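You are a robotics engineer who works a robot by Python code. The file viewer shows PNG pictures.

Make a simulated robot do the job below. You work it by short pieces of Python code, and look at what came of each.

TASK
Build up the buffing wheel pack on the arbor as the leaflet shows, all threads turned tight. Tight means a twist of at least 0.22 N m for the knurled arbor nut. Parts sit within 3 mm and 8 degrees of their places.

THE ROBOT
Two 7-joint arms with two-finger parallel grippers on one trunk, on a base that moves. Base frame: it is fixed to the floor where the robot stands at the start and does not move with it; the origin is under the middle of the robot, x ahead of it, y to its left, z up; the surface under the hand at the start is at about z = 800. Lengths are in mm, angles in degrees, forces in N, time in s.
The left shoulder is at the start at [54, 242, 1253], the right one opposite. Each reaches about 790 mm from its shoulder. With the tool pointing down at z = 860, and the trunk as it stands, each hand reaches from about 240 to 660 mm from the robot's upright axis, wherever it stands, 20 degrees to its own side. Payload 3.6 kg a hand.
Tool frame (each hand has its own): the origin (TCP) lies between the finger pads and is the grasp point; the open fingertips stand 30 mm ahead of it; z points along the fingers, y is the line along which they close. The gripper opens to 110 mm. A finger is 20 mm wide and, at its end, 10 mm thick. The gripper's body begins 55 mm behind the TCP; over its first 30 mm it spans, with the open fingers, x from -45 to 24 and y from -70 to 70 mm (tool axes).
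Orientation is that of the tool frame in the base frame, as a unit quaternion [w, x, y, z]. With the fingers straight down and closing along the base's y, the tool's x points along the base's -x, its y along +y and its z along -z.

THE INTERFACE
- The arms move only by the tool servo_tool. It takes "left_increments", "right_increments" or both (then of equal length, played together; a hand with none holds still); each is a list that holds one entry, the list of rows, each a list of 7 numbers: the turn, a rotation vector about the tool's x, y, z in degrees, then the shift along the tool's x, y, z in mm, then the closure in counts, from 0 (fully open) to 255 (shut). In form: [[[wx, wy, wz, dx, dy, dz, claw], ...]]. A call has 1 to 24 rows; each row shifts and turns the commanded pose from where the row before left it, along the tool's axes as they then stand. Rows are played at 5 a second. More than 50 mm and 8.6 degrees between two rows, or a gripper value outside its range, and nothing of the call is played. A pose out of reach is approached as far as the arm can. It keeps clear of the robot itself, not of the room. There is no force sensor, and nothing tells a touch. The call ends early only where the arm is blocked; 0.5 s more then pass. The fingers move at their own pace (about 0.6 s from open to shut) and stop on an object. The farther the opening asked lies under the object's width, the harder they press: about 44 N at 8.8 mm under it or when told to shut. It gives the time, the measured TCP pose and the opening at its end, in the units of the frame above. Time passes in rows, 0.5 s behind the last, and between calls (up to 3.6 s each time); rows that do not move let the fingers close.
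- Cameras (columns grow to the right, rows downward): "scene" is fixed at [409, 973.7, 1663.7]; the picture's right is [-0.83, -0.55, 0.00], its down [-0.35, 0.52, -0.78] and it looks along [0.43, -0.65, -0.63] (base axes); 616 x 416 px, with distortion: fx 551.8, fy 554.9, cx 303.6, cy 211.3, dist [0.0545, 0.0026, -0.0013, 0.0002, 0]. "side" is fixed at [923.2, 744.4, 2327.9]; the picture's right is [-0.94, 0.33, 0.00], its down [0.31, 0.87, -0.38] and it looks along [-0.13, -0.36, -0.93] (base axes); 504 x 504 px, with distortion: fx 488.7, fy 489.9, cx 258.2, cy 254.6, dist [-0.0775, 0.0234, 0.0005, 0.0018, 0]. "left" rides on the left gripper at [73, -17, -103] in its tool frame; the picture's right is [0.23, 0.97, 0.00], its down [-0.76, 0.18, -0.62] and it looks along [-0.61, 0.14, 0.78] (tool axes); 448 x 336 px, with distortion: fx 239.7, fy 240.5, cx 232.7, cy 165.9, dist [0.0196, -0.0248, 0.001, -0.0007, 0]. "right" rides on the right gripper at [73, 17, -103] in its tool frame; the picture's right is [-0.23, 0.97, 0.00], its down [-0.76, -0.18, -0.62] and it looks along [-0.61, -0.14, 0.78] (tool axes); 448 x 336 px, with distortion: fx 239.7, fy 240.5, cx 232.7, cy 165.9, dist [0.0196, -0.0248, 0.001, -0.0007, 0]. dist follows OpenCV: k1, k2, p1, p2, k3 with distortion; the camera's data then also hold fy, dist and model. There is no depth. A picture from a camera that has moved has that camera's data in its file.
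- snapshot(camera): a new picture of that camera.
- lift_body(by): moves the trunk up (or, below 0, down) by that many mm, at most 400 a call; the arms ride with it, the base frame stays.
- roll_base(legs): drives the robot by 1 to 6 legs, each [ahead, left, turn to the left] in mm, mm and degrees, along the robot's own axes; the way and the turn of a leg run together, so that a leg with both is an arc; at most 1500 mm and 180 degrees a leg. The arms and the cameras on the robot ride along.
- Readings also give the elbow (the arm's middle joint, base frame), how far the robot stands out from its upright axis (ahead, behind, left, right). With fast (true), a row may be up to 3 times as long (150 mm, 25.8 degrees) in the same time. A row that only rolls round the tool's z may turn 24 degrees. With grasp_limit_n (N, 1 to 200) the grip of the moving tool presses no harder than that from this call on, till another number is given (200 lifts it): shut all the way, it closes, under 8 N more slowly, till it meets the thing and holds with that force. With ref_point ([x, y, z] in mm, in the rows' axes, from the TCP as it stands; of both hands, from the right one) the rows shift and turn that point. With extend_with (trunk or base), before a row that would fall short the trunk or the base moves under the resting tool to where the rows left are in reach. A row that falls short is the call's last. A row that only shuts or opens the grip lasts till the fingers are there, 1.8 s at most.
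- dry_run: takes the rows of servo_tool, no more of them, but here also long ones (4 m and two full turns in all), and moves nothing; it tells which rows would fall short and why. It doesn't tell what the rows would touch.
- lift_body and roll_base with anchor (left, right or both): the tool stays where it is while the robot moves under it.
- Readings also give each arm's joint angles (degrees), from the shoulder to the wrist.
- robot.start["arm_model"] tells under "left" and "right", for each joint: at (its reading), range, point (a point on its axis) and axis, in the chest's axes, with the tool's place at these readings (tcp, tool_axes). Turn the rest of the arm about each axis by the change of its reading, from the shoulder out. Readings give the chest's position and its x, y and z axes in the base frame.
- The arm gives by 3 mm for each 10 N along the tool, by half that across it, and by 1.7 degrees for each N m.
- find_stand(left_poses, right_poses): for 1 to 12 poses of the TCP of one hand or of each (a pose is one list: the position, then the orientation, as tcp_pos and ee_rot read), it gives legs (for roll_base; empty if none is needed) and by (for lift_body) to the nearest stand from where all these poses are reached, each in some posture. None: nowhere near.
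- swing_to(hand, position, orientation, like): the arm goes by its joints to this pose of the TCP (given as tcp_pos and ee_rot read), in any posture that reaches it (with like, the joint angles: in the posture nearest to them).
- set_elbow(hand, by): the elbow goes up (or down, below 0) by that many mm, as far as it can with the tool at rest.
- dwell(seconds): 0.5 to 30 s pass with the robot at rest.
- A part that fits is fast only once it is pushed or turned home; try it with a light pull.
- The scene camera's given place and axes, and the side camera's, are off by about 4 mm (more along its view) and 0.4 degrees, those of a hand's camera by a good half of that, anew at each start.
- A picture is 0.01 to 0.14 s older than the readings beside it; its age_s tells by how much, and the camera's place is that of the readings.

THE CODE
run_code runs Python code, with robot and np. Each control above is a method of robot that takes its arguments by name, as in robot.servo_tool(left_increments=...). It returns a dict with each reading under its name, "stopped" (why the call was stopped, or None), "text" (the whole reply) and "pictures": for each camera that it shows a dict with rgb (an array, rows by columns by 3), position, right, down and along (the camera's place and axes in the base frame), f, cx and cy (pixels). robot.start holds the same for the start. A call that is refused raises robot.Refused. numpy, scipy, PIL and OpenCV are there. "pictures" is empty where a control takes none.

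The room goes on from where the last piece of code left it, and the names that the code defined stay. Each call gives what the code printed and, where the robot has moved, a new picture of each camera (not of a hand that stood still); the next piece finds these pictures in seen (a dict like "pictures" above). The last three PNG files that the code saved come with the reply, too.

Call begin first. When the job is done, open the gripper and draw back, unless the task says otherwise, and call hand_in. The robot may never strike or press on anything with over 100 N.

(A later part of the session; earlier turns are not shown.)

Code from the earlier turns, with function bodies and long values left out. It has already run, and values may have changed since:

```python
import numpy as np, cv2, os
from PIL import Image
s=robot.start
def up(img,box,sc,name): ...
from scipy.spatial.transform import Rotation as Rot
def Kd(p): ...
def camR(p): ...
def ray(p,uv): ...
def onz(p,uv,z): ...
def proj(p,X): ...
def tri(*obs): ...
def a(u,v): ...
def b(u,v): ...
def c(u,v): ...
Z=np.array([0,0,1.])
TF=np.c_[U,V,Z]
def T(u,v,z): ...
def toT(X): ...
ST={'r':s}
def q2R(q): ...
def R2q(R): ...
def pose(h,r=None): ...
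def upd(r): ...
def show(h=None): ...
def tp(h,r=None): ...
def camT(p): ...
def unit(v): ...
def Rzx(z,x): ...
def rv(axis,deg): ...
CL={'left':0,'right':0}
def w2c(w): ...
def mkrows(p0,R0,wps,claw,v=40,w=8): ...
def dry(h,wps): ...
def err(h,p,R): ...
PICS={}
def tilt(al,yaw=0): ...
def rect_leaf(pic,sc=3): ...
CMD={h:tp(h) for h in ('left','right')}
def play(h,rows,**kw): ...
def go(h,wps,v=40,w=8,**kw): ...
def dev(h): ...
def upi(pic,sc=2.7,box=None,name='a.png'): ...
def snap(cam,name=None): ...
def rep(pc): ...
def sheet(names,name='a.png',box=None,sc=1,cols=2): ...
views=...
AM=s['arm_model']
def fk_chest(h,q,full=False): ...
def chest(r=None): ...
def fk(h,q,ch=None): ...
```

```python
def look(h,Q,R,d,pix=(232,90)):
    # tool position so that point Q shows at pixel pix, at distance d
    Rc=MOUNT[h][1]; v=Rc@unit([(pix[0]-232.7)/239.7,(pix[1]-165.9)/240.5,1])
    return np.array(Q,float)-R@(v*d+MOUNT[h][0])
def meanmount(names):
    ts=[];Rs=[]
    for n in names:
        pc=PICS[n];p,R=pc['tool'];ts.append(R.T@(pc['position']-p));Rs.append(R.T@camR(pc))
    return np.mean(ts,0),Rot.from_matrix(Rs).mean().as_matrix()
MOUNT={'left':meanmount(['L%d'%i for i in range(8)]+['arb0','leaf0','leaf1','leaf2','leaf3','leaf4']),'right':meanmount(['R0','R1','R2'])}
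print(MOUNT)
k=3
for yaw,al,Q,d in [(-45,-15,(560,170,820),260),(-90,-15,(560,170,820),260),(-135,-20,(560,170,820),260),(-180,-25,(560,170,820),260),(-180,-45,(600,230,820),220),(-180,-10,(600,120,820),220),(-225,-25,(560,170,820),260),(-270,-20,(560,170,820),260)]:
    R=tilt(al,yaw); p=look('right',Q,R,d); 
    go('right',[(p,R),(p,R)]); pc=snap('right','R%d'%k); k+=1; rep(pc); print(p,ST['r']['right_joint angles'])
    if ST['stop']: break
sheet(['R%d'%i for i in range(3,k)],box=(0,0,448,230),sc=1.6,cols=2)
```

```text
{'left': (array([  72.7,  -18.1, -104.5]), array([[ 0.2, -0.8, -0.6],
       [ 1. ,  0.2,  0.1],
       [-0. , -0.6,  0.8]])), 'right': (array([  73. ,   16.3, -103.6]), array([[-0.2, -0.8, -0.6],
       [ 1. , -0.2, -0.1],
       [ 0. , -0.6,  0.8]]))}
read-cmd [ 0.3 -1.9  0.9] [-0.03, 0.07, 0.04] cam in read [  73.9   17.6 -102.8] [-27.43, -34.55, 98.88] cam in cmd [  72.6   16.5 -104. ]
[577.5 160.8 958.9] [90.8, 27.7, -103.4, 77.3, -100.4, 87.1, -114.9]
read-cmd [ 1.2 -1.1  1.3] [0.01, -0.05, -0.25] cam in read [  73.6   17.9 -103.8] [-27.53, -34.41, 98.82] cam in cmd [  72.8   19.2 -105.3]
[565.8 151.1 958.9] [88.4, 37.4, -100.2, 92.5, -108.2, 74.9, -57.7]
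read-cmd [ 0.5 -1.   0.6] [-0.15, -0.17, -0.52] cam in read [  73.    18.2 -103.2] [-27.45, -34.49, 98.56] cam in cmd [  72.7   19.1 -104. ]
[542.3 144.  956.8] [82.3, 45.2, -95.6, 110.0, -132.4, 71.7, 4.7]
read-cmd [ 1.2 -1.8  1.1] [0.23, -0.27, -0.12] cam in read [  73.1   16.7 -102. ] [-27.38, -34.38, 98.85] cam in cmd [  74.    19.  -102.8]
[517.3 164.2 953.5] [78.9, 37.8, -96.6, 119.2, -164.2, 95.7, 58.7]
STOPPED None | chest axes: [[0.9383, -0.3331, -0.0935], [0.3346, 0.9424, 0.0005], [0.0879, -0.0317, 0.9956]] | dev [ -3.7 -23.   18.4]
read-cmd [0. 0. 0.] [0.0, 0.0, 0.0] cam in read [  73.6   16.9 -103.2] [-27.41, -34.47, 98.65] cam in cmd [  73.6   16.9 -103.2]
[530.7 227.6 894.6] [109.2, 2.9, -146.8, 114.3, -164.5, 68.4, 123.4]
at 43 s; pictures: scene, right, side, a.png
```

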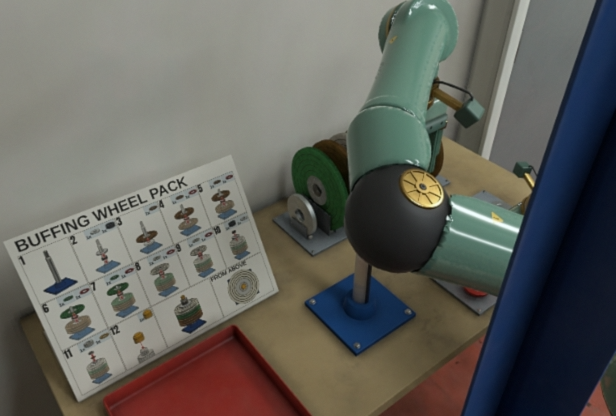

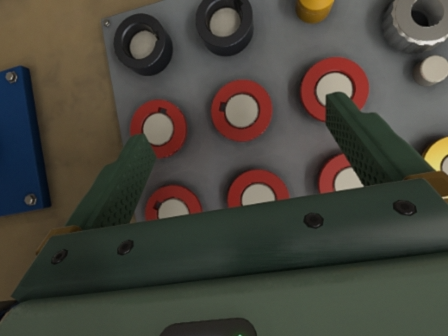

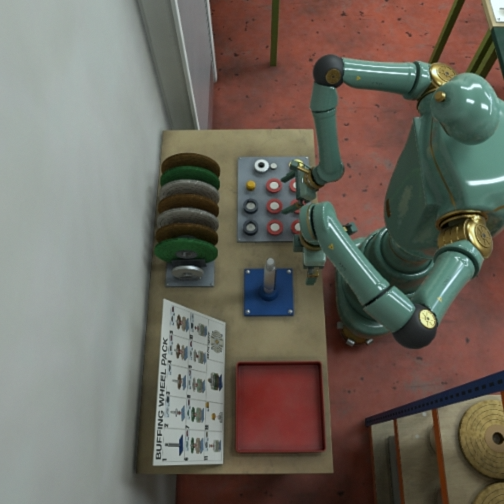

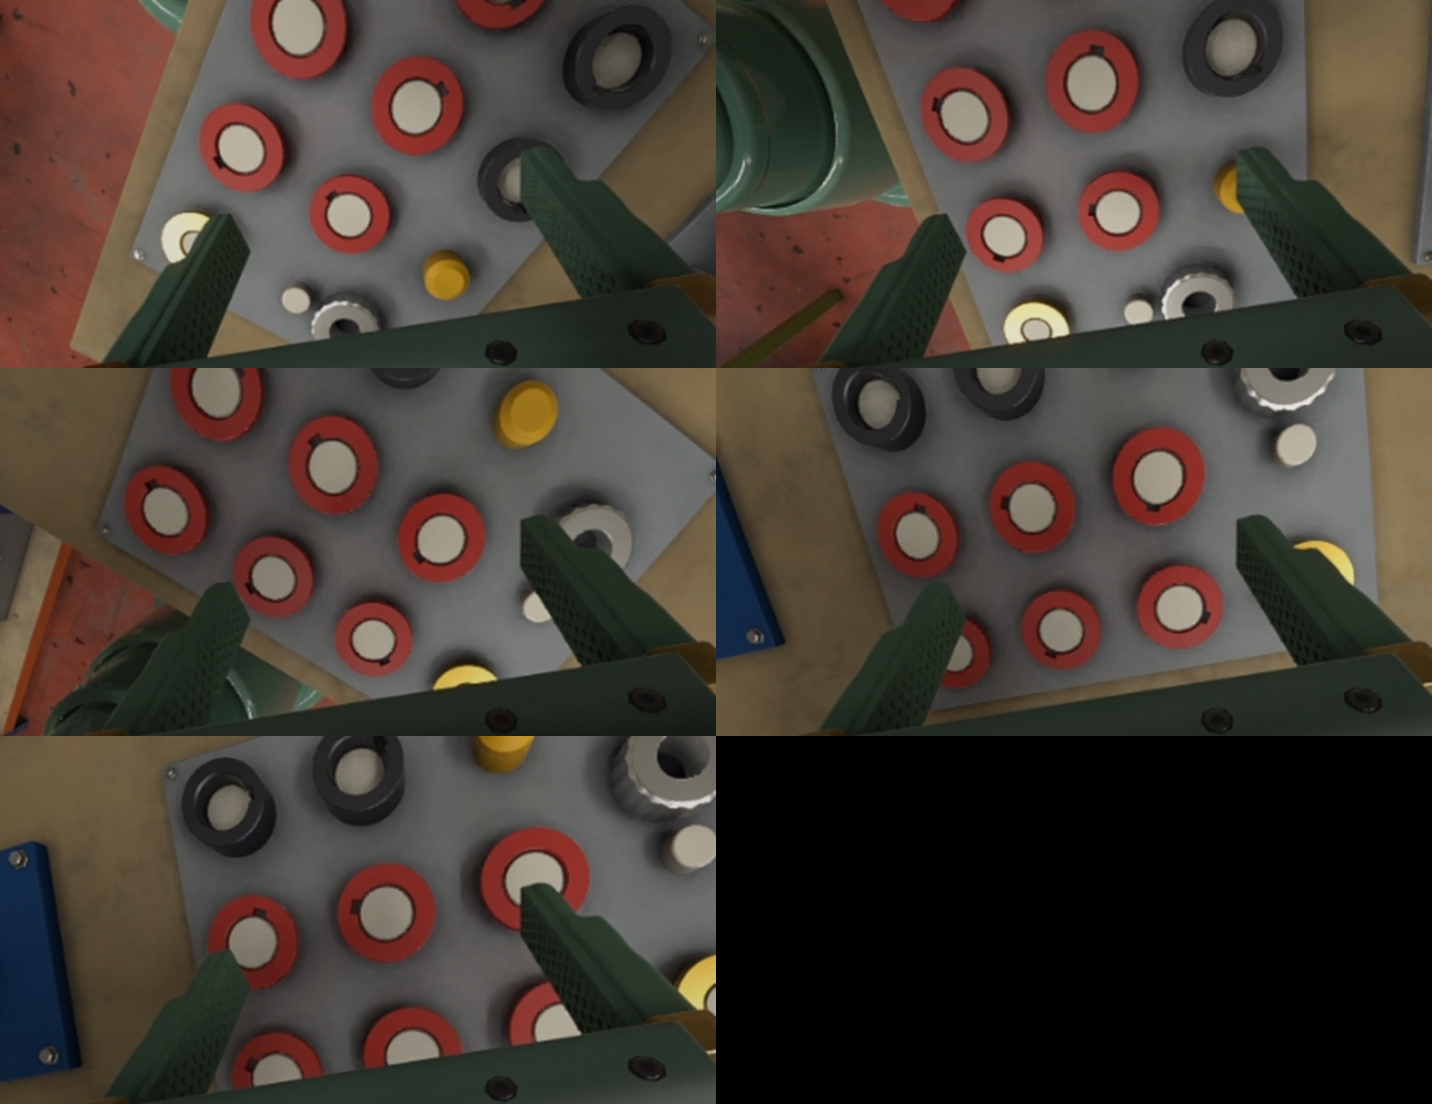

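```python
from scipy.optimize import least_squares
from scipy.ndimage import map_coordinates, gaussian_filter
class Short(Exception): pass
def go(h,wps,v=40,w=8,check=True,**kw):
    p0,R0=CMD[h]; rows=mkrows(p0,R0,wps,CL[h],v,w)
    if check:
        rr=rows if len(rows)<=24 else mkrows(p0,R0,wps,CL[h],max(v*3,60),w*3)
        if len(rr)<=24:
            t=robot.dry_run(**{h+'_increments':[rr]})['text']
            if 'would fall short' in t: raise Short(t)
    r=play(h,rows,**kw)
    if ST['stop']: raise Short(r['text'])
    return r
def camtool(pc):
    t,Rm=MOUNT[pc['cam']]; R=camR(pc)@Rm.T; return pc['position']-R@t,R
CAL={'left':np.zeros(6),'right':np.zeros(6),'scene':np.zeros(6),'side':np.zeros(6)}
def cor(pc,x=None):
    x=CAL[pc['cam']] if x is None else x
    Rc=camR(pc); R2=Rc@Rot.from_rotvec(np.radians(x[3:6])).as_matrix()
    q=dict(pc); q['position']=pc['position']+Rc@x[:3]; q['right'],q['down'],q['along']=R2.T; return q
def circ(c,r,n=48,N=Z,e1=None,ang=None):
    N=unit(N); e1=unit(np.cross(N,[0,1,0]) if abs(N[1])<.9 else np.cross(N,[0,0,1])) if e1 is None else e1; e2=np.cross(N,e1)
    a_=np.linspace(0,2*np.pi,n,endpoint=False) if ang is None else ang
    return np.array(c)+r*(np.cos(a_)[:,None]*e1+np.sin(a_)[:,None]*e2)
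def edges(pc,X,F,sign,rng=4,thr=6,mask=None,closed=True):
    # X: 3D curve points; F: float image; sign +1: F rises outward
    uv=proj(pc,X); t=np.roll(uv,-1,0)-np.roll(uv,1,0) if closed else np.gradient(uv,axis=0)
    nrm=np.c_[t[:,1],-t[:,0]]; nrm/=np.linalg.norm(nrm,axis=1)[:,None]
    if closed: nrm*=np.sign(((uv-uv.mean(0))*nrm).sum())
    ss=np.arange(-rng,rng+.01,.25); pts_=uv[:,None,:]+ss[None,:,None]*nrm[:,None,:]
    prof=map_coordinates(F,[pts_[...,1],pts_[...,0]],order=3,mode='nearest')
    g=np.gradient(gaussian_filter(prof,(0,1.5)),axis=1)*4; g=g*sign if sign else np.abs(g)
    j=g.argmax(1); ok=(j>0)&(j<len(ss)-1); j=np.clip(j,1,len(ss)-2); i=np.arange(len(j))
    gm,g0,gp=g[i,j-1],g[i,j],g[i,j+1]; off=ss[j]+.25*.5*(gm-gp)/np.minimum(gm-2*g0+gp,-1e-6)
    e=uv+np.clip(off,-rng,rng)[:,None]*nrm; H,W=F.shape
    ok&=(g0>thr)&(e[:,0]>2)&(e[:,0]<W-3)&(e[:,1]>2)&(e[:,1]<H-3)
    if mask is not None: ok&=~mask[np.clip(e[:,1].round().astype(int),0,H-1),np.clip(e[:,0].round().astype(int),0,W-1)]
    return e,nrm,ok
def polymask(polys):
    m=np.zeros((336,448),np.uint8)
    for p in polys: cv2.fillPoly(m,[np.array(p,np.int32)],1)
    return cv2.dilate(m,np.ones((7,7),np.uint8))>0
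GM={'right':polymask([[(0,336),(0,300),(36,250),(50,226),(64,224),(104,163),(113,161),(135,133),(145,133),(157,156),(130,223),(404,181),(400,176),(366,185),(325,122),(325,94),(342,91),(362,112),(378,112),(424,168),(448,168),(448,336)]]),
 'left':polymask([[(0,336),(0,180),(12,169),(32,168),(86,112),(102,112),(120,92),(140,94),(140,125),(99,192),(366,236),(312,158),(324,136),(336,137),(354,164),(362,166),(408,234),(420,240),(448,290),(448,336)]])}
def overlay(pc,curves,name='a.png',box=None,sc=3,pts=None,ret=False):
    img=pc['rgb']; box=box or (0,0,img.shape[1],img.shape[0])
    im=np.array(Image.fromarray(img).crop(box).resize((int((box[2]-box[0])*sc),int((box[3]-box[1])*sc)),Image.BICUBIC))
    f=lambda uv:(uv-np.array(box[:2])+.5)*sc-.5
    for X in curves:
        for q in f(proj(pc,np.atleast_2d(X))):
            if np.all(np.abs(q)<1e4): cv2.circle(im,(int(round(q[0])),int(round(q[1]))),1,(0,255,255),-1)
    if pts is not None:
        for q in f(np.array(pts)): cv2.circle(im,(int(round(q[0])),int(round(q[1]))),1,(255,0,255),-1)
    if ret: return im
    Image.fromarray(im).save(name)
PEG={'r1':[567,287,819],'r2':[485,286,819],'r3':[567,206,819],'r4':[485,205,819],'r5':[567,124.5,819],'r6':[485,124,819]}
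im=overlay(PICS['R0'],[circ(c_,14.5) for c_ in PEG.values()]+[circ(c_,28) for c_ in PEG.values()],ret=True,box=(0,0,448,230))
im2=overlay(PICS['R6'],[circ(c_,14.5) for c_ in PEG.values()]+[circ(c_,28) for c_ in PEG.values()],ret=True,box=(0,0,448,230))
Image.fromarray(np.vstack([im,im2])).save('a.png')
```

```text
at 43 s; pictures: a.png
```

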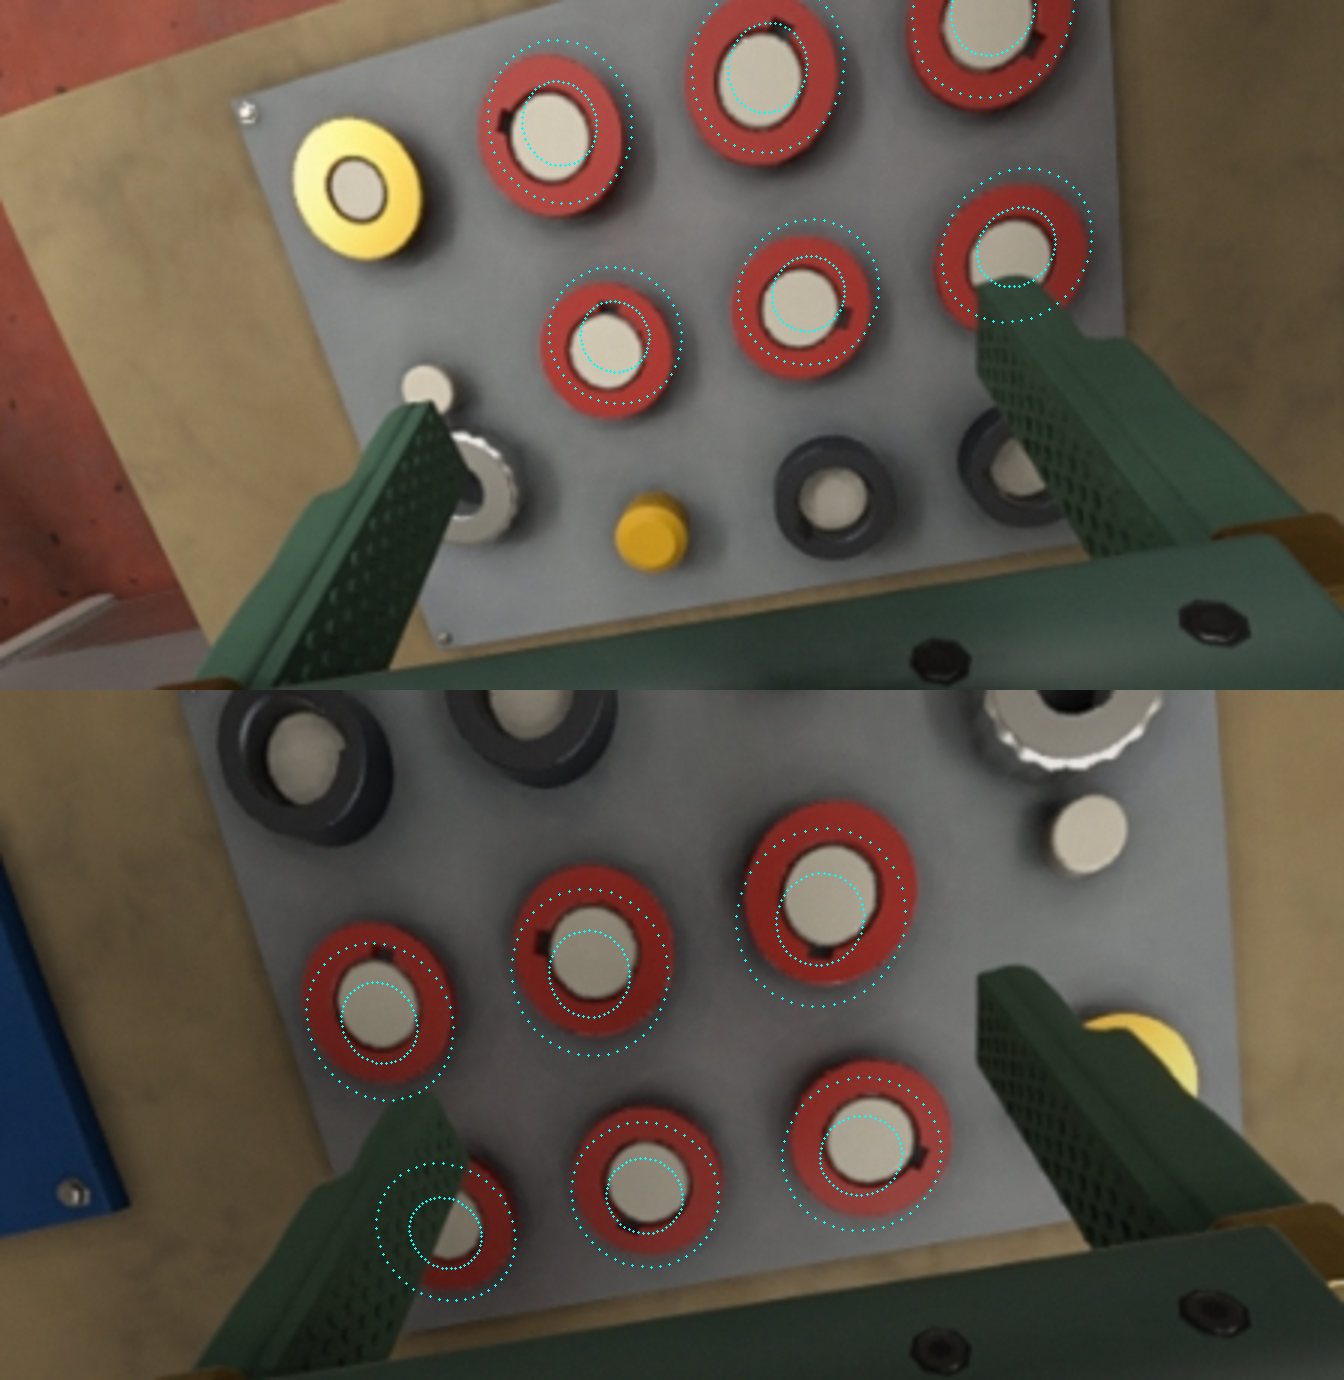

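```python
def Fg(pc): return pc['rgb'][...,1].astype(float)
def Fred(pc):
    a_=pc['rgb'].astype(float); return a_[...,0]-.5*(a_[...,1]+a_[...,2])
for k_ in PEG: PEG[k_]=np.array(PEG[k_],float)+[5,-2,0]
PR=[15.0]
def calib(names,cams,iters=4,rngs=(5,3,2,2),extra=None):
    keys=list(PEG)
    for it in range(iters):
        obs=[]
        for n in names:
            pc=PICS[n]; F=Fg(pc)
            for j,k_ in enumerate(keys):
                X=circ(PEG[k_],PR[0],32); cp=cor(pc)
                if ((X-cp['position'])@cp['along']).min()<50: continue
                if np.abs(((X-cp['position'])@camR(cp))[:,:2]/((X-cp['position'])@cp['along'])[:,None]).max()>1.3: continue
                e,nr,ok=edges(cp,X,F,-1,rngs[it],12,GM.get(pc['cam']))
                if ok.sum()>=20: obs.append((n,j,e,nr,ok))
        def unpack(x): return x[:12].reshape(6,2),x[12],x[13],{c_:x[14+6*i:20+6*i] for i,c_ in enumerate(cams)}
        def res(x,sep=False):
            uvs,z,r_,cal=unpack(x); out=[]; cps={n:cor(PICS[n],cal.get(PICS[n]['cam'])) for n in names}
            for n,j,e,nr,ok in obs:
                out.append(((proj(cps[n],circ([*uvs[j],z],r_,32))-e)*nr).sum(1)[ok])
            if sep: return out
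            return np.concatenate(out+[cal[c_]/np.array([3,3,3,.3,.3,.3]) for c_ in cams])
        x0=np.r_[np.array([PEG[k_][:2] for k_ in keys]).ravel(),PEG['r1'][2],PR[0],np.concatenate([CAL[c_] for c_ in cams])]
        so=least_squares(res,x0,loss='soft_l1',f_scale=.5); uvs,z,r_,cal=unpack(so.x)
        for j,k_ in enumerate(keys): PEG[k_]=np.array([*uvs[j],z])
        PR[0]=r_; CAL.update(cal)
        print(it,len(obs),'rms',round(float(np.sqrt(np.mean(so.fun**2))),3),'r',round(r_,2),'z',round(z,2),{c_:np.round(cal[c_],2).tolist() for c_ in cams})
    rr=res(so.x,True)
    for n in names:
        o=[(ob,r_) for ob,r_ in zip(obs,rr) if ob[0]==n]
        if o:
            A=np.vstack([ob[3][ob[4]] for ob,_ in o]); b_=np.concatenate([r_ for _,r_ in o]); print(n,len(o),np.round(np.linalg.lstsq(A,b_,rcond=None)[0],2).tolist(),round(b_.std(),2))
    print(PEG)
calib(['R%d'%i for i in range(8)],['right'])
```

```text
0 33 rms 0.52 r 14.9 z 817.16 {'right': [-0.2, -0.45, 3.26, -0.01, 0.11, -0.02]}
1 32 rms 0.511 r 14.95 z 817.48 {'right': [-0.49, -0.25, 3.04, 0.01, 0.18, -0.05]}
2 32 rms 0.496 r 14.95 z 817.47 {'right': [-0.48, -0.25, 3.05, 0.01, 0.18, -0.04]}
3 32 rms 0.496 r 14.95 z 817.47 {'right': [-0.48, -0.25, 3.05, 0.01, 0.18, -0.04]}
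R0 4 [0.26, 0.15] 0.25
R1 3 [-0.27, -0.55] 0.47
R2 3 [0.39, 0.35] 0.42
R3 4 [-0.12, 0.37] 0.3
R4 4 [-0.85, 0.26] 0.68
R5 6 [-0.26, -0.84] 0.7
R6 5 [0.61, 0.02] 0.46
R7 3 [-0.14, 0.06] 0.19
{'r1': array([572.4, 284.2, 817.5]), 'r2': array([488.4, 282.8, 817.5]), 'r3': array([572.7, 202.1, 817.5]), 'r4': array([489.5, 201.7, 817.5]), 'r5': array([573. , 119.8, 817.5]), 'r6': array([489.9, 119.4, 817.5])}
at 43 s; pictures: none, as the robot has not moved
```

```python
def settle(h,n=2): play(h,[[0,0,0,0,0,0,CL[h]]]*n)
seq=[(-180,-15,(540,200,820),280),(-200,-10,(540,200,820),230),(-150,0,(530,200,820),260),(-110,5,(530,200,820),260),(-90,-25,(530,200,820),300),(-50,5,(530,200,820),260),(-20,10,(530,200,820),240),(-20,-15,(530,200,820),330)]
k=8
for yaw,al,Q,d in seq:
    R=tilt(al,yaw); p=look('right',Q,R,d,(232,100))
    try: go('right',[(p,R),(p,R)])
    except Short as e: print(k,str(e)[:200]); continue
    pa=snap('right'); settle('right',4); pc=snap('right','R%d'%k); k+=1; rep(pc); print('   settle',np.round(pc['position']-pa['position'],2).tolist(),ST['r']['right_joint angles'])
calib(['R%d'%i for i in range(k)],['right'])
```

```text
read-cmd [ 0.3  3.  -1.1] [-0.26, 0.16, -0.11] cam in read [  74.2   16.1 -103.3] [-27.49, -34.55, 98.76] cam in cmd [  74.5   12.7 -102. ]
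   settle [0.48, -0.15, -0.4] [115.9, 17.1, -133.3, 108.3, -114.2, 57.4, 76.8]
read-cmd [ 1.8  3.1 -0.3] [0.05, 0.24, -0.12] cam in read [  72.6   16.9 -103.3] [-27.36, -34.33, 98.8] cam in cmd [  73.6   13.4 -102.6]
   settle [-0.01, -1.49, -0.6] [106.4, 15.0, -129.8, 99.3, -113.0, 63.7, 88.1]
read-cmd [1.6 2.6 1.4] [-0.0, -0.0, -0.03] cam in read [  73.7   15.3 -102.8] [-27.42, -34.36, 98.73] cam in cmd [  76.4   13.9 -104.2]
   settle [0.35, 1.71, 0.4] [107.2, 14.3, -126.9, 88.2, -93.8, 67.2, 17.2]
read-cmd [1.  3.2 1.7] [-0.24, 0.17, -0.24] cam in read [  72.6   17.5 -103.6] [-27.43, -34.59, 98.66] cam in cmd [  76.2   17.9 -105.2]
   settle [0.13, -0.38, 0.2] [106.7, 6.7, -127.5, 83.1, -92.1, 72.8, -23.2]
read-cmd [0.  4.7 1.3] [-0.05, 0.06, -0.21] cam in read [  74.2   18.6 -101.7] [-27.45, -34.66, 98.64] cam in cmd [  79.    18.9 -100.8]
   settle [-0.0, 0.32, -0.3] [103.5, 38.6, -117.7, 100.4, -84.5, 54.0, -54.4]
read-cmd [ 0.9  2.9 -1.6] [-0.22, 0.16, -0.0] cam in read [  73.6   18.4 -104.1] [-27.38, -34.47, 98.85] cam in cmd [  75.4   21.4 -102.5]
   settle [0.12, 0.25, 0.6] [108.7, 8.5, -128.8, 96.9, -100.9, 65.8, -65.7]
read-cmd [-0.7  3.2  0.1] [-0.27, 0.11, -0.5] cam in read [  72.3   18.6 -102.3] [-27.51, -34.5, 98.61] cam in cmd [  73.8   22.7 -102.6]
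   settle [-0.18, -0.38, -0.3] [111.6, 9.3, -133.3, 106.8, -112.0, 60.1, -79.4]
read-cmd [0.3 3.9 1.1] [0.22, 0.02, -0.23] cam in read [  72.8   16.1 -103.7] [-27.41, -34.59, 98.76] cam in cmd [  73.9   19.7 -104.6]
   settle [0.37, 0.45, 0.3] [113.0, 17.0, -122.3, 85.9, -77.0, 81.5, -129.9]
0 75 rms 0.666 r 14.99 z 821.33 {'right': [-2.35, 1.17, -2.01, 0.07, 0.44, 0.06]}
1 75 rms 0.66 r 15.02 z 821.31 {'right': [-2.36, 1.17, -1.99, 0.07, 0.44, 0.06]}
2 75 rms 0.623 r 15.01 z 821.31 {'right': [-2.37, 1.17, -1.99, 0.07, 0.44, 0.06]}
3 75 rms 0.623 r 15.01 z 821.31 {'right': [-2.37, 1.17, -1.99, 0.07, 0.44, 0.06]}
R0 4 [0.63, 0.57] 0.61
R1 3 [0.01, -0.89] 0.65
R2 3 [0.67, 0.22] 0.55
R3 4 [0.43, 0.9] 0.7
R4 4 [-0.59, 0.74] 0.72
R5 6 [-0.38, -0.73] 0.62
R6 5 [0.36, 0.26] 0.38
R7 3 [-0.66, -0.82] 0.77
R8 6 [0.09, -0.38] 0.33
R9 4 [-0.21, 0.44] 0.41
R10 6 [1.36, 0.39] 1.02
R11 5 [-0.64, -0.98] 0.88
R12 6 [-0.28, 0.44] 0.42
R13 5 [-0.47, -0.29] 0.43
R14 5 [-0.67, 0.49] 0.63
R15 6 [0.34, -0.48] 0.45
{'r1': array([572.7, 285.3, 821.3]), 'r2': array([489. , 284.4, 821.3]), 'r3': array([572.8, 202.7, 821.3]), 'r4': array([489.1, 202.3, 821.3]), 'r5': array([573. , 119.9, 821.3]), 'r6': array([489.5, 119.6, 821.3])}
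at 64 s; pictures: scene, right, side
```

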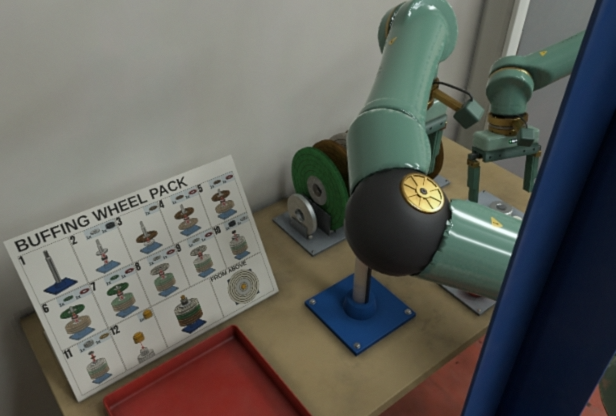

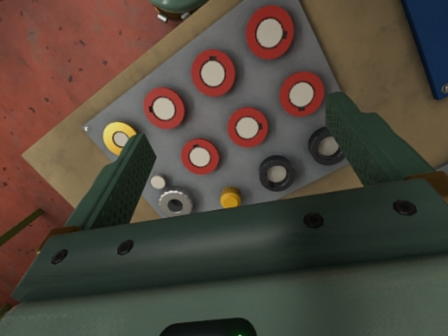

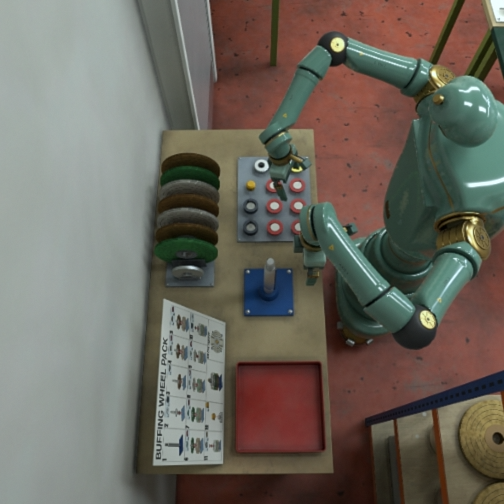

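```python
def mkcam(pc,p,R,mount):
    q=dict(pc); q['position']=p+R@mount[0]; q['right'],q['down'],q['along']=(R@mount[1]).T; return q
MOUNT['right']=meanmount(['R%d'%i for i in range(16)]); print(np.round(MOUNT['right'][0],2).tolist())
names=['R%d'%i for i in range(8,16)]+['R3','R4','R5','R6']
keys=list(PEG); obs=[]
for n in names:
    pc=PICS[n]; cp=cor(pc)
    for j,k_ in enumerate(keys):
        X=circ(PEG[k_],15,32)
        if np.abs(((X-cp['position'])@camR(cp))[:,:2]/((X-cp['position'])@cp['along'])[:,None]).max()>1.3: continue
        e,nr,ok=edges(cp,X,Fg(pc),-1,3,12,GM['right'])
        if ok.sum()>=20: obs.append((n,j,e,nr,ok))
def meanpose(*ps): return np.mean([p for p,R in ps],0),Rot.from_matrix([R for p,R in ps]).mean().as_matrix()
def trial(src):
    base={}
    for n in names:
        pc=PICS[n]; base[n]={'cmd':pc['cmd'],'read':pc['tool'],'cam':camtool(pc),'mean':meanpose(pc['tool'],camtool(pc))}[src]
    def res(x):
        cps={}
        for n in names:
            p,R=base[n]
            if src=='cmd':
                o=x[20:26] if int(n[1:])>=8 else x[26:32]; p=p+o[:3]; R=Rot.from_rotvec(np.radians(o[3:])).as_matrix()@R
            cps[n]=cor(mkcam(PICS[n],p,R,MOUNT['right']),x[14:20])
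        out=[((proj(cps[n],circ([x[2*j],x[2*j+1],x[12]],x[13],32))-e)*nr).sum(1)[ok] for n,j,e,nr,ok in obs]
        return np.concatenate(out+[x[14:20]/np.array([3,3,3,.3,.3,.3]),(x[20:26]-[.6,3.3,.3,0,0,0])*3,(x[26:32]-[.8,-1.4,1,0,0,0])*3])
    x0=np.r_[np.array([PEG[k_][:2] for k_ in keys]).ravel(),820,15,np.zeros(18)]
    so=least_squares(res,x0); print(src,round(float(np.sqrt(np.mean(so.fun**2))),3),np.round(so.x[12:],2).tolist()); return so
for src in ('cmd','read','cam','mean'): so=trial(src)
```

```text
[73.27, 17.12, -103.15]
cmd 0.491 [818.94, 14.92, -3.11, -1.38, 1.43, -0.02, 0.67, -0.13, 0.4, 3.24, 0.41, 0.11, 0.13, 0.15, 1.0, -1.34, 0.89, -0.02, -0.1, 0.13]
read 0.427 [820.51, 14.82, 1.16, -0.37, 2.65, 0.03, -0.15, -0.44, 0.6, 3.3, 0.3, 0.0, 0.0, 0.0, 0.8, -1.4, 1.0, 0.0, 0.0, 0.0]
cam 0.626 [822.41, 15.05, -2.09, 4.16, -2.99, 0.57, 0.28, 0.27, 0.6, 3.3, 0.3, 0.0, 0.0, 0.0, 0.8, -1.4, 1.0, 0.0, 0.0, 0.0]
mean 0.42 [821.44, 14.93, -0.46, 1.83, -0.05, 0.3, 0.07, -0.08, 0.6, 3.3, 0.3, 0.0, 0.0, 0.0, 0.8, -1.4, 1.0, 0.0, 0.0, 0.0]
at 64 s; pictures: none, as the robot has not moved
```

```python
def fuse(pc):
    if pc['cam'] in ('left','right') and 'raw' not in pc:
        p,R=meanpose(pc['tool'],camtool(pc)); pc['raw']={k:pc[k] for k in ('position','right','down','along')}
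        pc.update(mkcam(pc,p,R,MOUNT[pc['cam']])); pc['tf']=(p,R)
    return pc
for n in PICS: fuse(PICS[n])
_snap0=snap
def snap(cam,name=None):
    pc=fuse(_snap0(cam,name)); pc['q']=ST['r'].get(cam+'_joint angles'); return pc
calib(['R%d'%i for i in range(16)],['right'],iters=2,rngs=(3,2))
for i,(yaw,al,Q,d) in enumerate([(-10,30,(800,170,900),280),(0,35,(800,290,900),280)]):
    R=tilt(al,yaw); p=look('right',Q,R,d,(232,90)); print(p)
    go('right',[(p,R),(p,R)]); pc=snap('right','K%d'%i); show('right')
sheet(['K0','K1'],box=(0,0,448,230),sc=3,cols=1)
```

```text
0 75 rms 0.423 r 14.94 z 821.01 {'right': [-0.67, 0.88, 0.12, 0.13, 0.11, -0.04]}
1 75 rms 0.417 r 14.94 z 821.01 {'right': [-0.66, 0.9, 0.12, 0.13, 0.11, -0.04]}
R0 4 [0.21, 0.27] 0.27
R1 3 [-0.0, -0.02] 0.15
R2 3 [0.33, -0.05] 0.3
R3 4 [0.07, 0.14] 0.21
R4 4 [-0.49, 0.54] 0.57
R5 6 [0.0, -0.41] 0.36
R6 5 [0.37, 0.21] 0.35
R7 3 [-0.56, -0.53] 0.58
R8 6 [-0.12, -0.31] 0.28
R9 4 [-0.1, 0.48] 0.39
R10 6 [0.87, 0.26] 0.68
R11 5 [-0.68, -0.47] 0.62
R12 6 [0.08, 0.23] 0.25
R13 5 [-0.28, -0.57] 0.51
R14 5 [-0.12, 0.44] 0.42
R15 6 [-0.03, -0.17] 0.17
{'r1': array([572.1, 284.6, 821. ]), 'r2': array([489. , 284.1, 821. ]), 'r3': array([572.3, 202.4, 821. ]), 'r4': array([489.2, 202. , 821. ]), 'r5': array([572.5, 120.3, 821. ]), 'r6': array([489.5, 119.9, 821. ])}
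[ 702.4  193.7 1024.8]
right T [ 701.8  196.  1025.4] x [-0.854, 0.151, -0.498] z [0.49, -0.088, -0.867] w 109.9 J [109.8, 9.9, -126.9, 74.0, -114.8, 62.3, -115.6] elb [ 429.4   19.3 1312.7]
base [ 74.3 296.1] -19.6 chest [ 105.5  294.1 1254.7] t 66.8 stopped None
[ 689.2  296.3 1015.6]
right T [ 691.3  300.4 1017.4] x [-0.821, -0.002, -0.571] z [0.571, -0.001, -0.821] w 109.9 J [107.1, -2.0, -125.7, 69.6, -119.8, 59.5, -112.3] elb [ 432.1   86.3 1296.3]
base [ 74.3 296.1] -19.6 chest [ 105.6  294.4 1254.7] t 68.7 stopped None
at 69 s; pictures: scene, right, side, a.png
```

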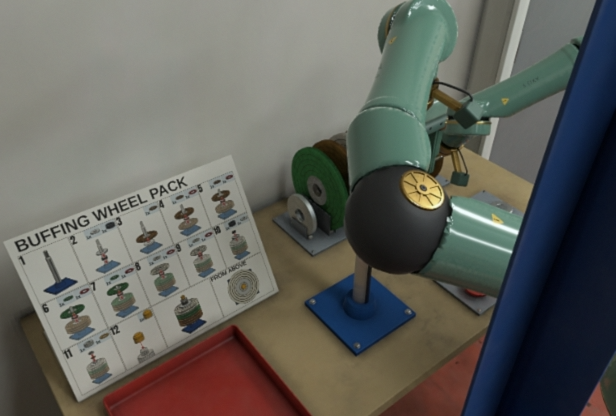

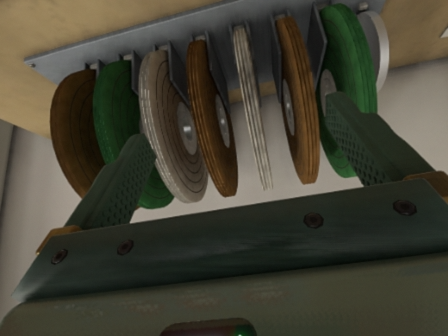

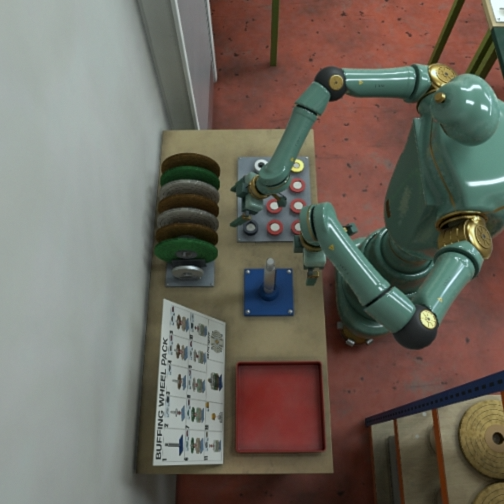

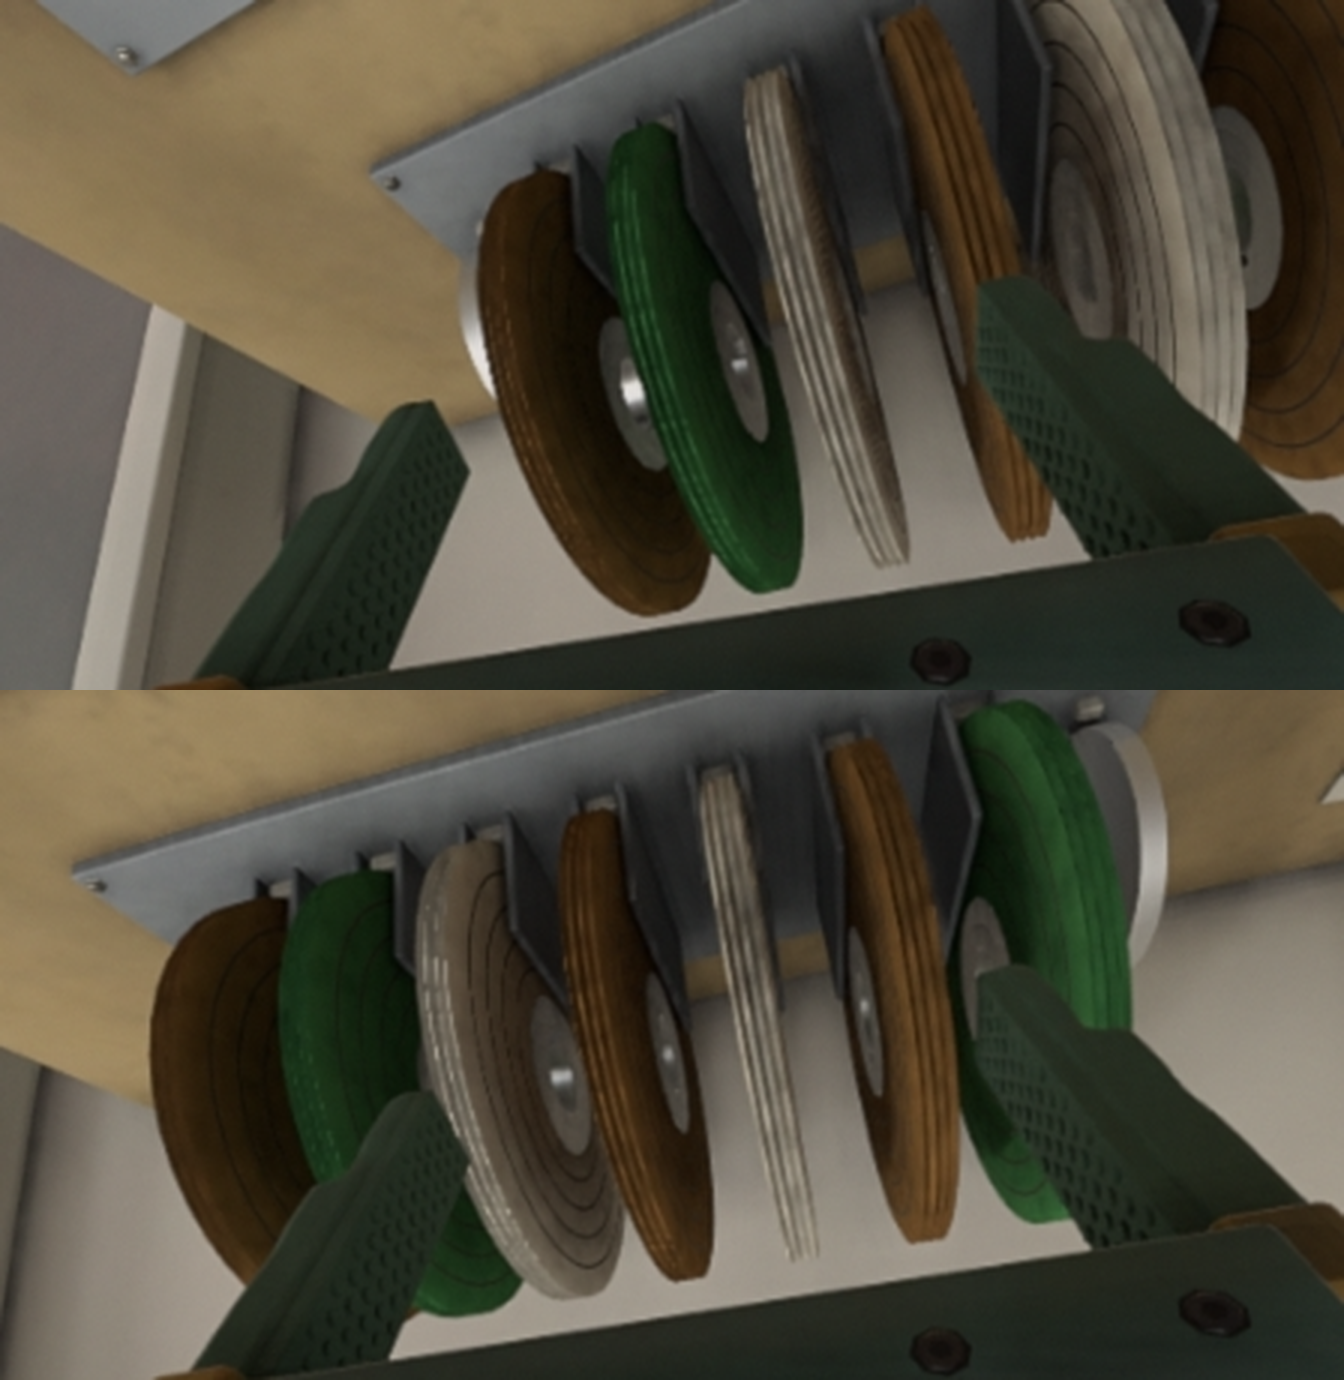

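```python
go('right',[((600,100,1100),tilt(10,-10)),((480,-60,1150),tilt(0,-30))]); show('right')
seq=[(0,-15,(530,230,820),330),(30,0,(530,230,820),260),(70,-10,(530,230,820),240),(110,-5,(530,230,820),260),(60,15,(530,230,820),260),(20,10,(530,230,820),230),(-25,-20,(530,230,820),260),(-40,0,(530,230,820),280)]
go('left',[((480,350,1220),tilt(0))])
k=8
for yaw,al,Q,d in seq:
    R=tilt(al,yaw); p=look('left',Q,R,d,(232,100))
    try: go('left',[(p,R),(p,R)])
    except Short as e: print(k,str(e)[:200]); continue
    settle('left',2); pc=snap('left','L%d'%k); k+=1; print(p,ST['r']['left_joint angles'],toT(ST['r']['left_elbow']))
calib(['L%d'%i for i in range(k)]+['R%d'%i for i in range(16)],['left','right'],iters=3)
```

```text
right T [ 481.   -57.3 1152.7] x [-0.866, 0.5, 0.003] z [-0.002, 0.002, -1.0] w 109.9 J [138.3, 65.7, -125.8, 112.0, -107.0, 106.7, -143.6] elb [ 243.8 -222.1 1344.1]
base [ 74.3 296.1] -19.6 chest [ 106.7  293.4 1257.1] t 71.6 stopped None
[ 529.   219.2 1026. ] [97.6, -8.9, -103.6, 55.6, 146.4, -104.9, 95.2] [ 430.2  458.7 1254.9]
[508.6 212.3 954.4] [98.9, -8.1, -115.6, 73.5, 123.8, -78.1, 130.8] [ 431.3  464.2 1256.3]
[533.  229.8 937.7] [97.2, -2.1, -118.0, 72.5, 126.1, -66.0, 156.6] [ 436.5  497.  1248.1]
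11 left hand would fall short: row 6 (row 6: joint 3, 7 at its end (1 is at the shoulder); short by 2.0 mm and 4.0 degrees; another posture of the arm reaches the last pose; with extend_with the robot lo
[503.4 174.7 942.7] [94.9, -23.8, -118.3, 57.8, 123.1, -92.9, 169.8] [ 399.4  388.6 1234.6]
[498.6 216.4 922.5] [91.0, -7.6, -112.4, 78.8, 104.2, -84.5, 135.8] [ 428.1  468.1 1218.3]
13 left hand would fall short: row 7 (row 7: joint 2 at its end (1 is at the shoulder); short by 4.0 mm and 3.0 degrees; the last pose is in reach with the trunk moved by -150.0 mm; with extend_with the 
[499.  247.6 972.8] [90.7, 2.6, -100.7, 84.4, 114.9, -94.4, 71.5] [ 436.3  522.  1222.9]
0 107 rms 0.486 r 14.88 z 821.25 {'left': [1.06, -2.83, 4.16, -0.08, -0.15, -0.35], 'right': [-0.44, 1.01, 0.41, 0.15, 0.08, -0.1]}
1 107 rms 0.481 r 14.89 z 821.26 {'left': [1.1, -2.81, 4.17, -0.08, -0.16, -0.35], 'right': [-0.45, 1.01, 0.39, 0.15, 0.08, -0.1]}
2 107 rms 0.467 r 14.89 z 821.26 {'left': [1.11, -2.81, 4.17, -0.08, -0.16, -0.35], 'right': [-0.45, 1.02, 0.39, 0.15, 0.08, -0.1]}
L4 1 [0.2, 0.12] 0.2
L6 3 [-0.09, -0.01] 0.14
L8 5 [-0.11, -0.44] 0.35
L9 5 [-0.18, 0.87] 0.69
L10 4 [-1.14, 0.11] 0.84
L11 4 [0.24, 0.03] 0.27
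L12 5 [0.65, -0.71] 0.78
L13 5 [0.19, 0.18] 0.28
R0 4 [0.19, 0.2] 0.23
R1 3 [0.03, 0.04] 0.16
R2 3 [0.38, -0.09] 0.34
R3 4 [0.01, 0.07] 0.17
R4 4 [-0.53, 0.52] 0.59
R5 6 [-0.01, -0.45] 0.37
R6 5 [0.39, 0.16] 0.35
R7 3 [-0.5, -0.58] 0.57
R8 6 [-0.02, -0.33] 0.28
R9 4 [-0.03, 0.46] 0.37
R10 6 [0.95, 0.33] 0.74
R11 5 [-0.64, -0.37] 0.56
R12 6 [0.07, 0.26] 0.26
R13 5 [-0.35, -0.47] 0.47
R14 5 [-0.22, 0.51] 0.49
R15 6 [-0.07, -0.17] 0.18
{'r1': array([571.9, 284.4, 821.3]), 'r2': array([489. , 283.9, 821.3]), 'r3': array([572.2, 202.3, 821.3]), 'r4': array([489.2, 201.9, 821.3]), 'r5': array([572.4, 120.3, 821.3]), 'r6': array([489.6, 120. , 821.3])}
at 87 s; pictures: scene, right, left, side
```

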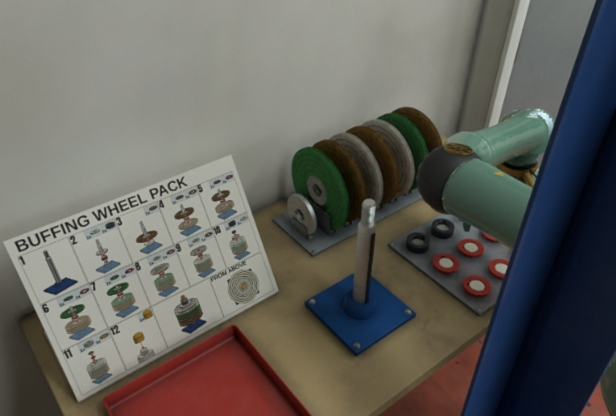

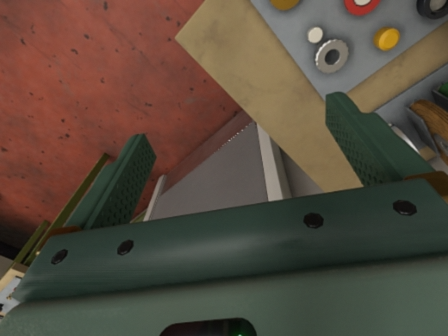

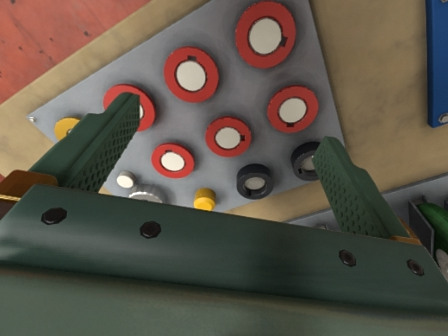

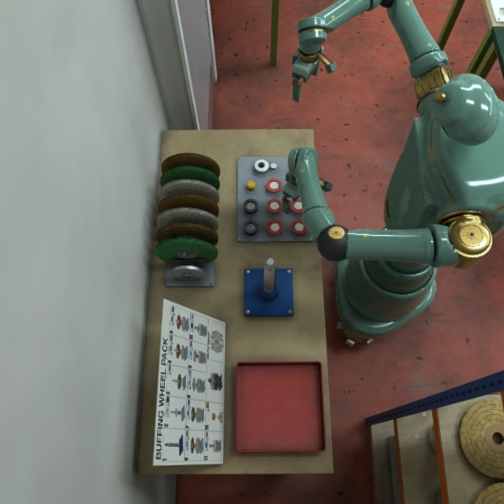

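```python
def toolcam(h,pc=None):
    pc=pc or {'left':PICS['L8'],'right':PICS['R8']}[h]
    return cor(mkcam(pc,np.zeros(3),np.eye(3),MOUNT[h]))
def seg(a_,b_,n=20): return np.linspace(np.array(a_,float),np.array(b_,float),n)
ims=[]
for h in ('left','right'):
    tc=toolcam(h); print(h,np.round(tc['position'],2).tolist())
    cv=[]
    for sy in (-1,1):
        cv+=[seg((10,55*sy,30),(-10,55*sy,30)),seg((10,55*sy,30),(10,55*sy,-40),15),seg((-10,55*sy,30),(-10,55*sy,-40),15),seg((10,55*sy,30),(10,65*sy,30),5)]
    ims.append(overlay(tc,cv,box=(20,70,440,250),sc=4,ret=True))
Image.fromarray(np.vstack(ims)).save('a.png')
AX=np.array([596.,512.]);
ims=[overlay(cor(PICS[n]),[circ([*AX,1078],9),circ([*AX,1030],16),circ([*AX,840],16)],box=(170,0,310,190),sc=4,ret=True) for n in ('L4','L5','L6','L7')]
Image.fromarray(np.hstack(ims)).save('b.png')
```

```text
left [72.56, -16.97, -99.49]
right [72.36, 16.45, -103.48]
at 87 s; pictures: a.png
```

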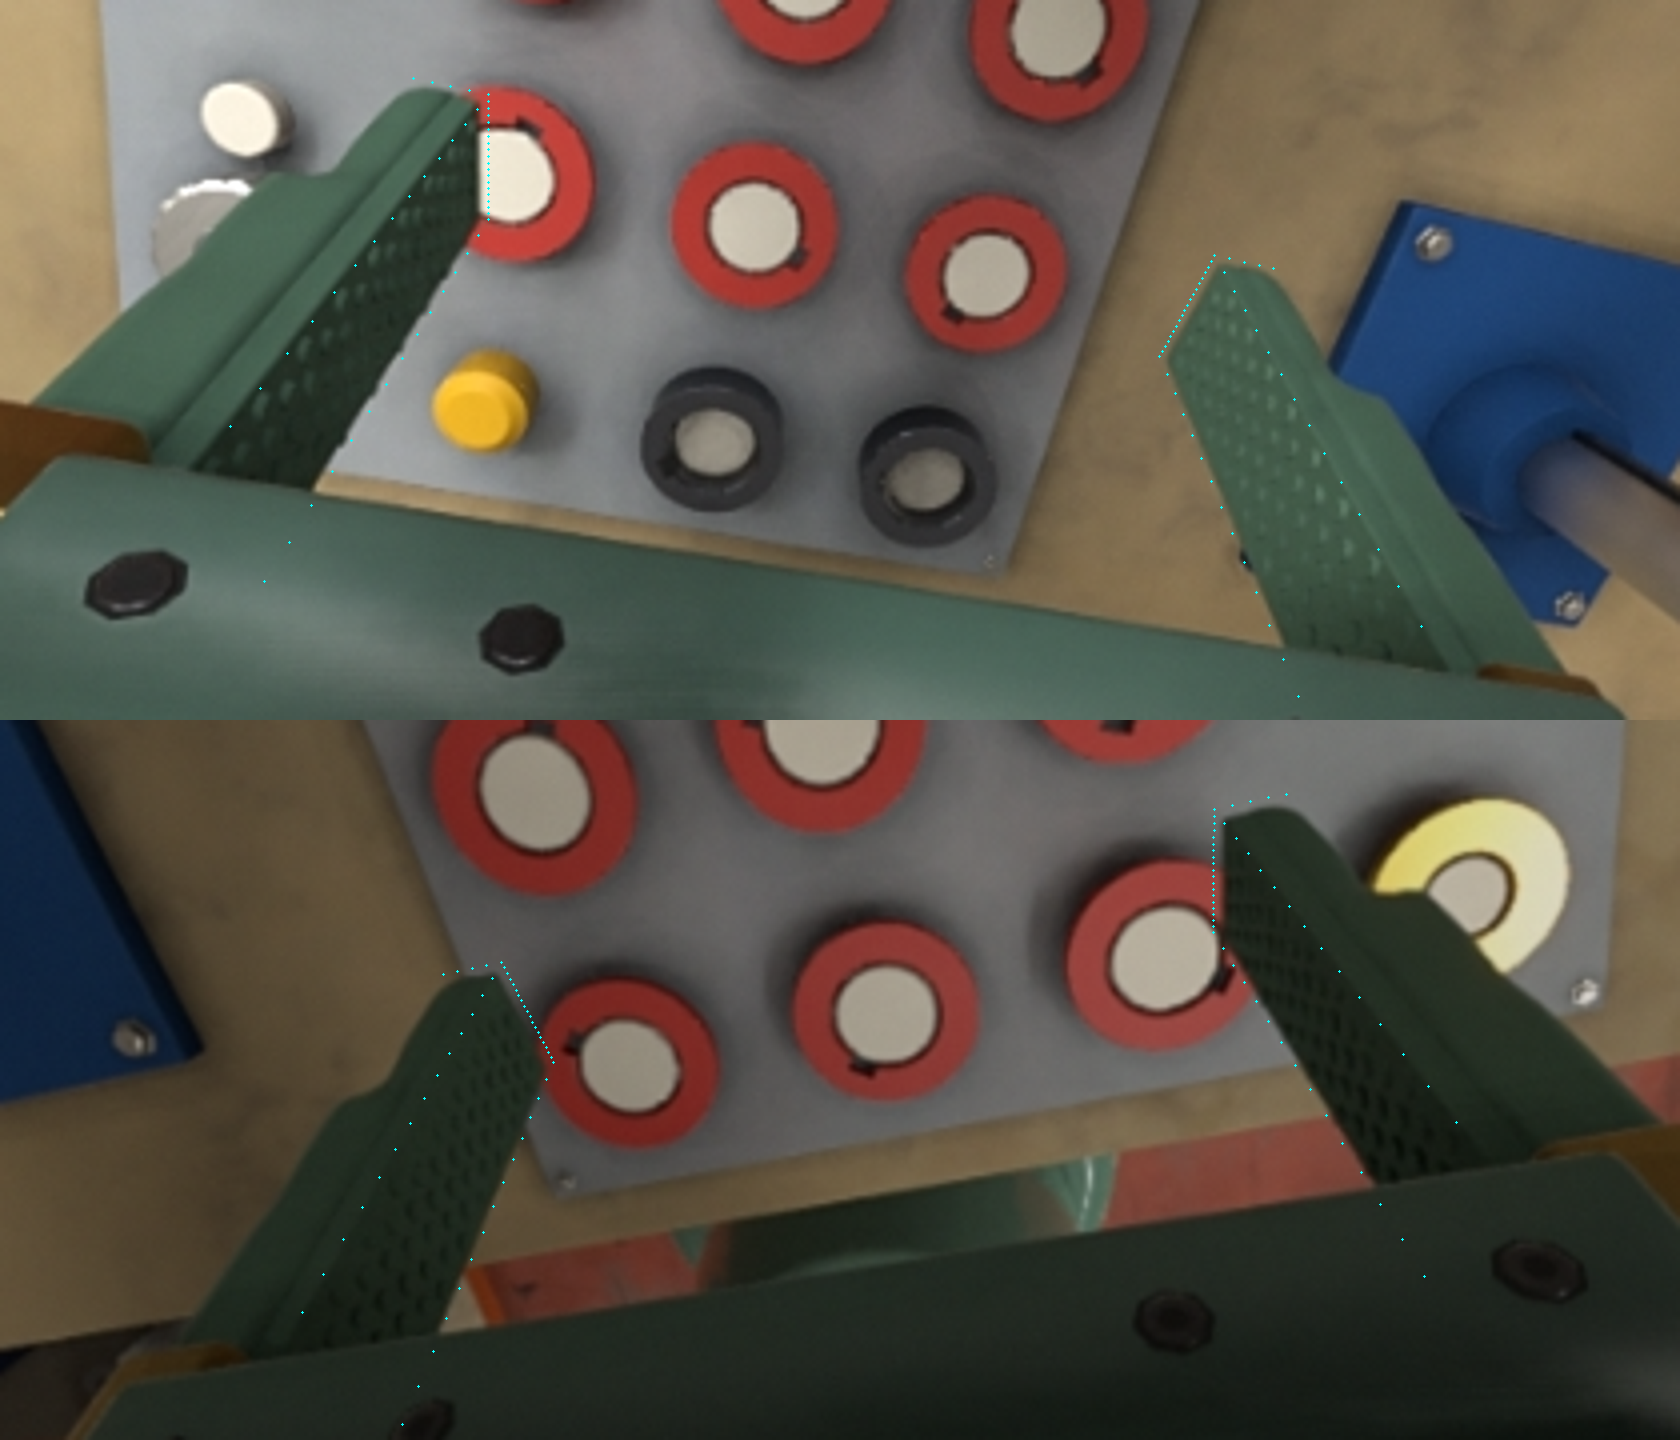

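```python
go('left',[((470,300,1100),tilt(0,-20)),((450,480,1150),tilt(10,0))])
seq=[(0,50,(596,512,1040),190),(-30,55,(596,512,1035),180),(25,55,(596,512,1035),180)]
for i,(yaw,al,Q,d) in enumerate(seq):
    R=tilt(al,yaw); p=look('left',Q,R,d,(232,115)); print(p)
    try: go('left',[(p,R),(p,R)])
    except Short as e: print(k,str(e)[:200]); continue
    settle('left',2); pc=snap('left','A%d'%i); print(ST['r']['left_joint angles'],toT(ST['r']['left_elbow']))
ims=[overlay(cor(PICS[n]),[circ([*AX,1078],9),circ([*AX,1030],16),circ([*AX,840],16)],box=(180,0,290,200),sc=4,ret=True) for n in ('A0','A1','A2') if n in PICS]
Image.fromarray(np.hstack(ims)).save('b.png')
```

```text
[ 539.3  511.2 1074.1]
[101.6, 56.4, -109.9, 136.8, 56.6, -90.0, 121.0] [ 324.7  779.6 1266.5]
[ 553.1  537.  1062.5]
[101.4, 73.3, -113.9, 129.0, 43.3, -36.6, 67.0] [ 242.3  826.3 1254. ]
[ 551.   491.2 1062.5]
[91.0, 38.1, -102.6, 127.3, 77.1, -132.3, 162.5] [ 388.5  705.1 1226.4]
at 96 s; pictures: scene, left, side, b.png
```

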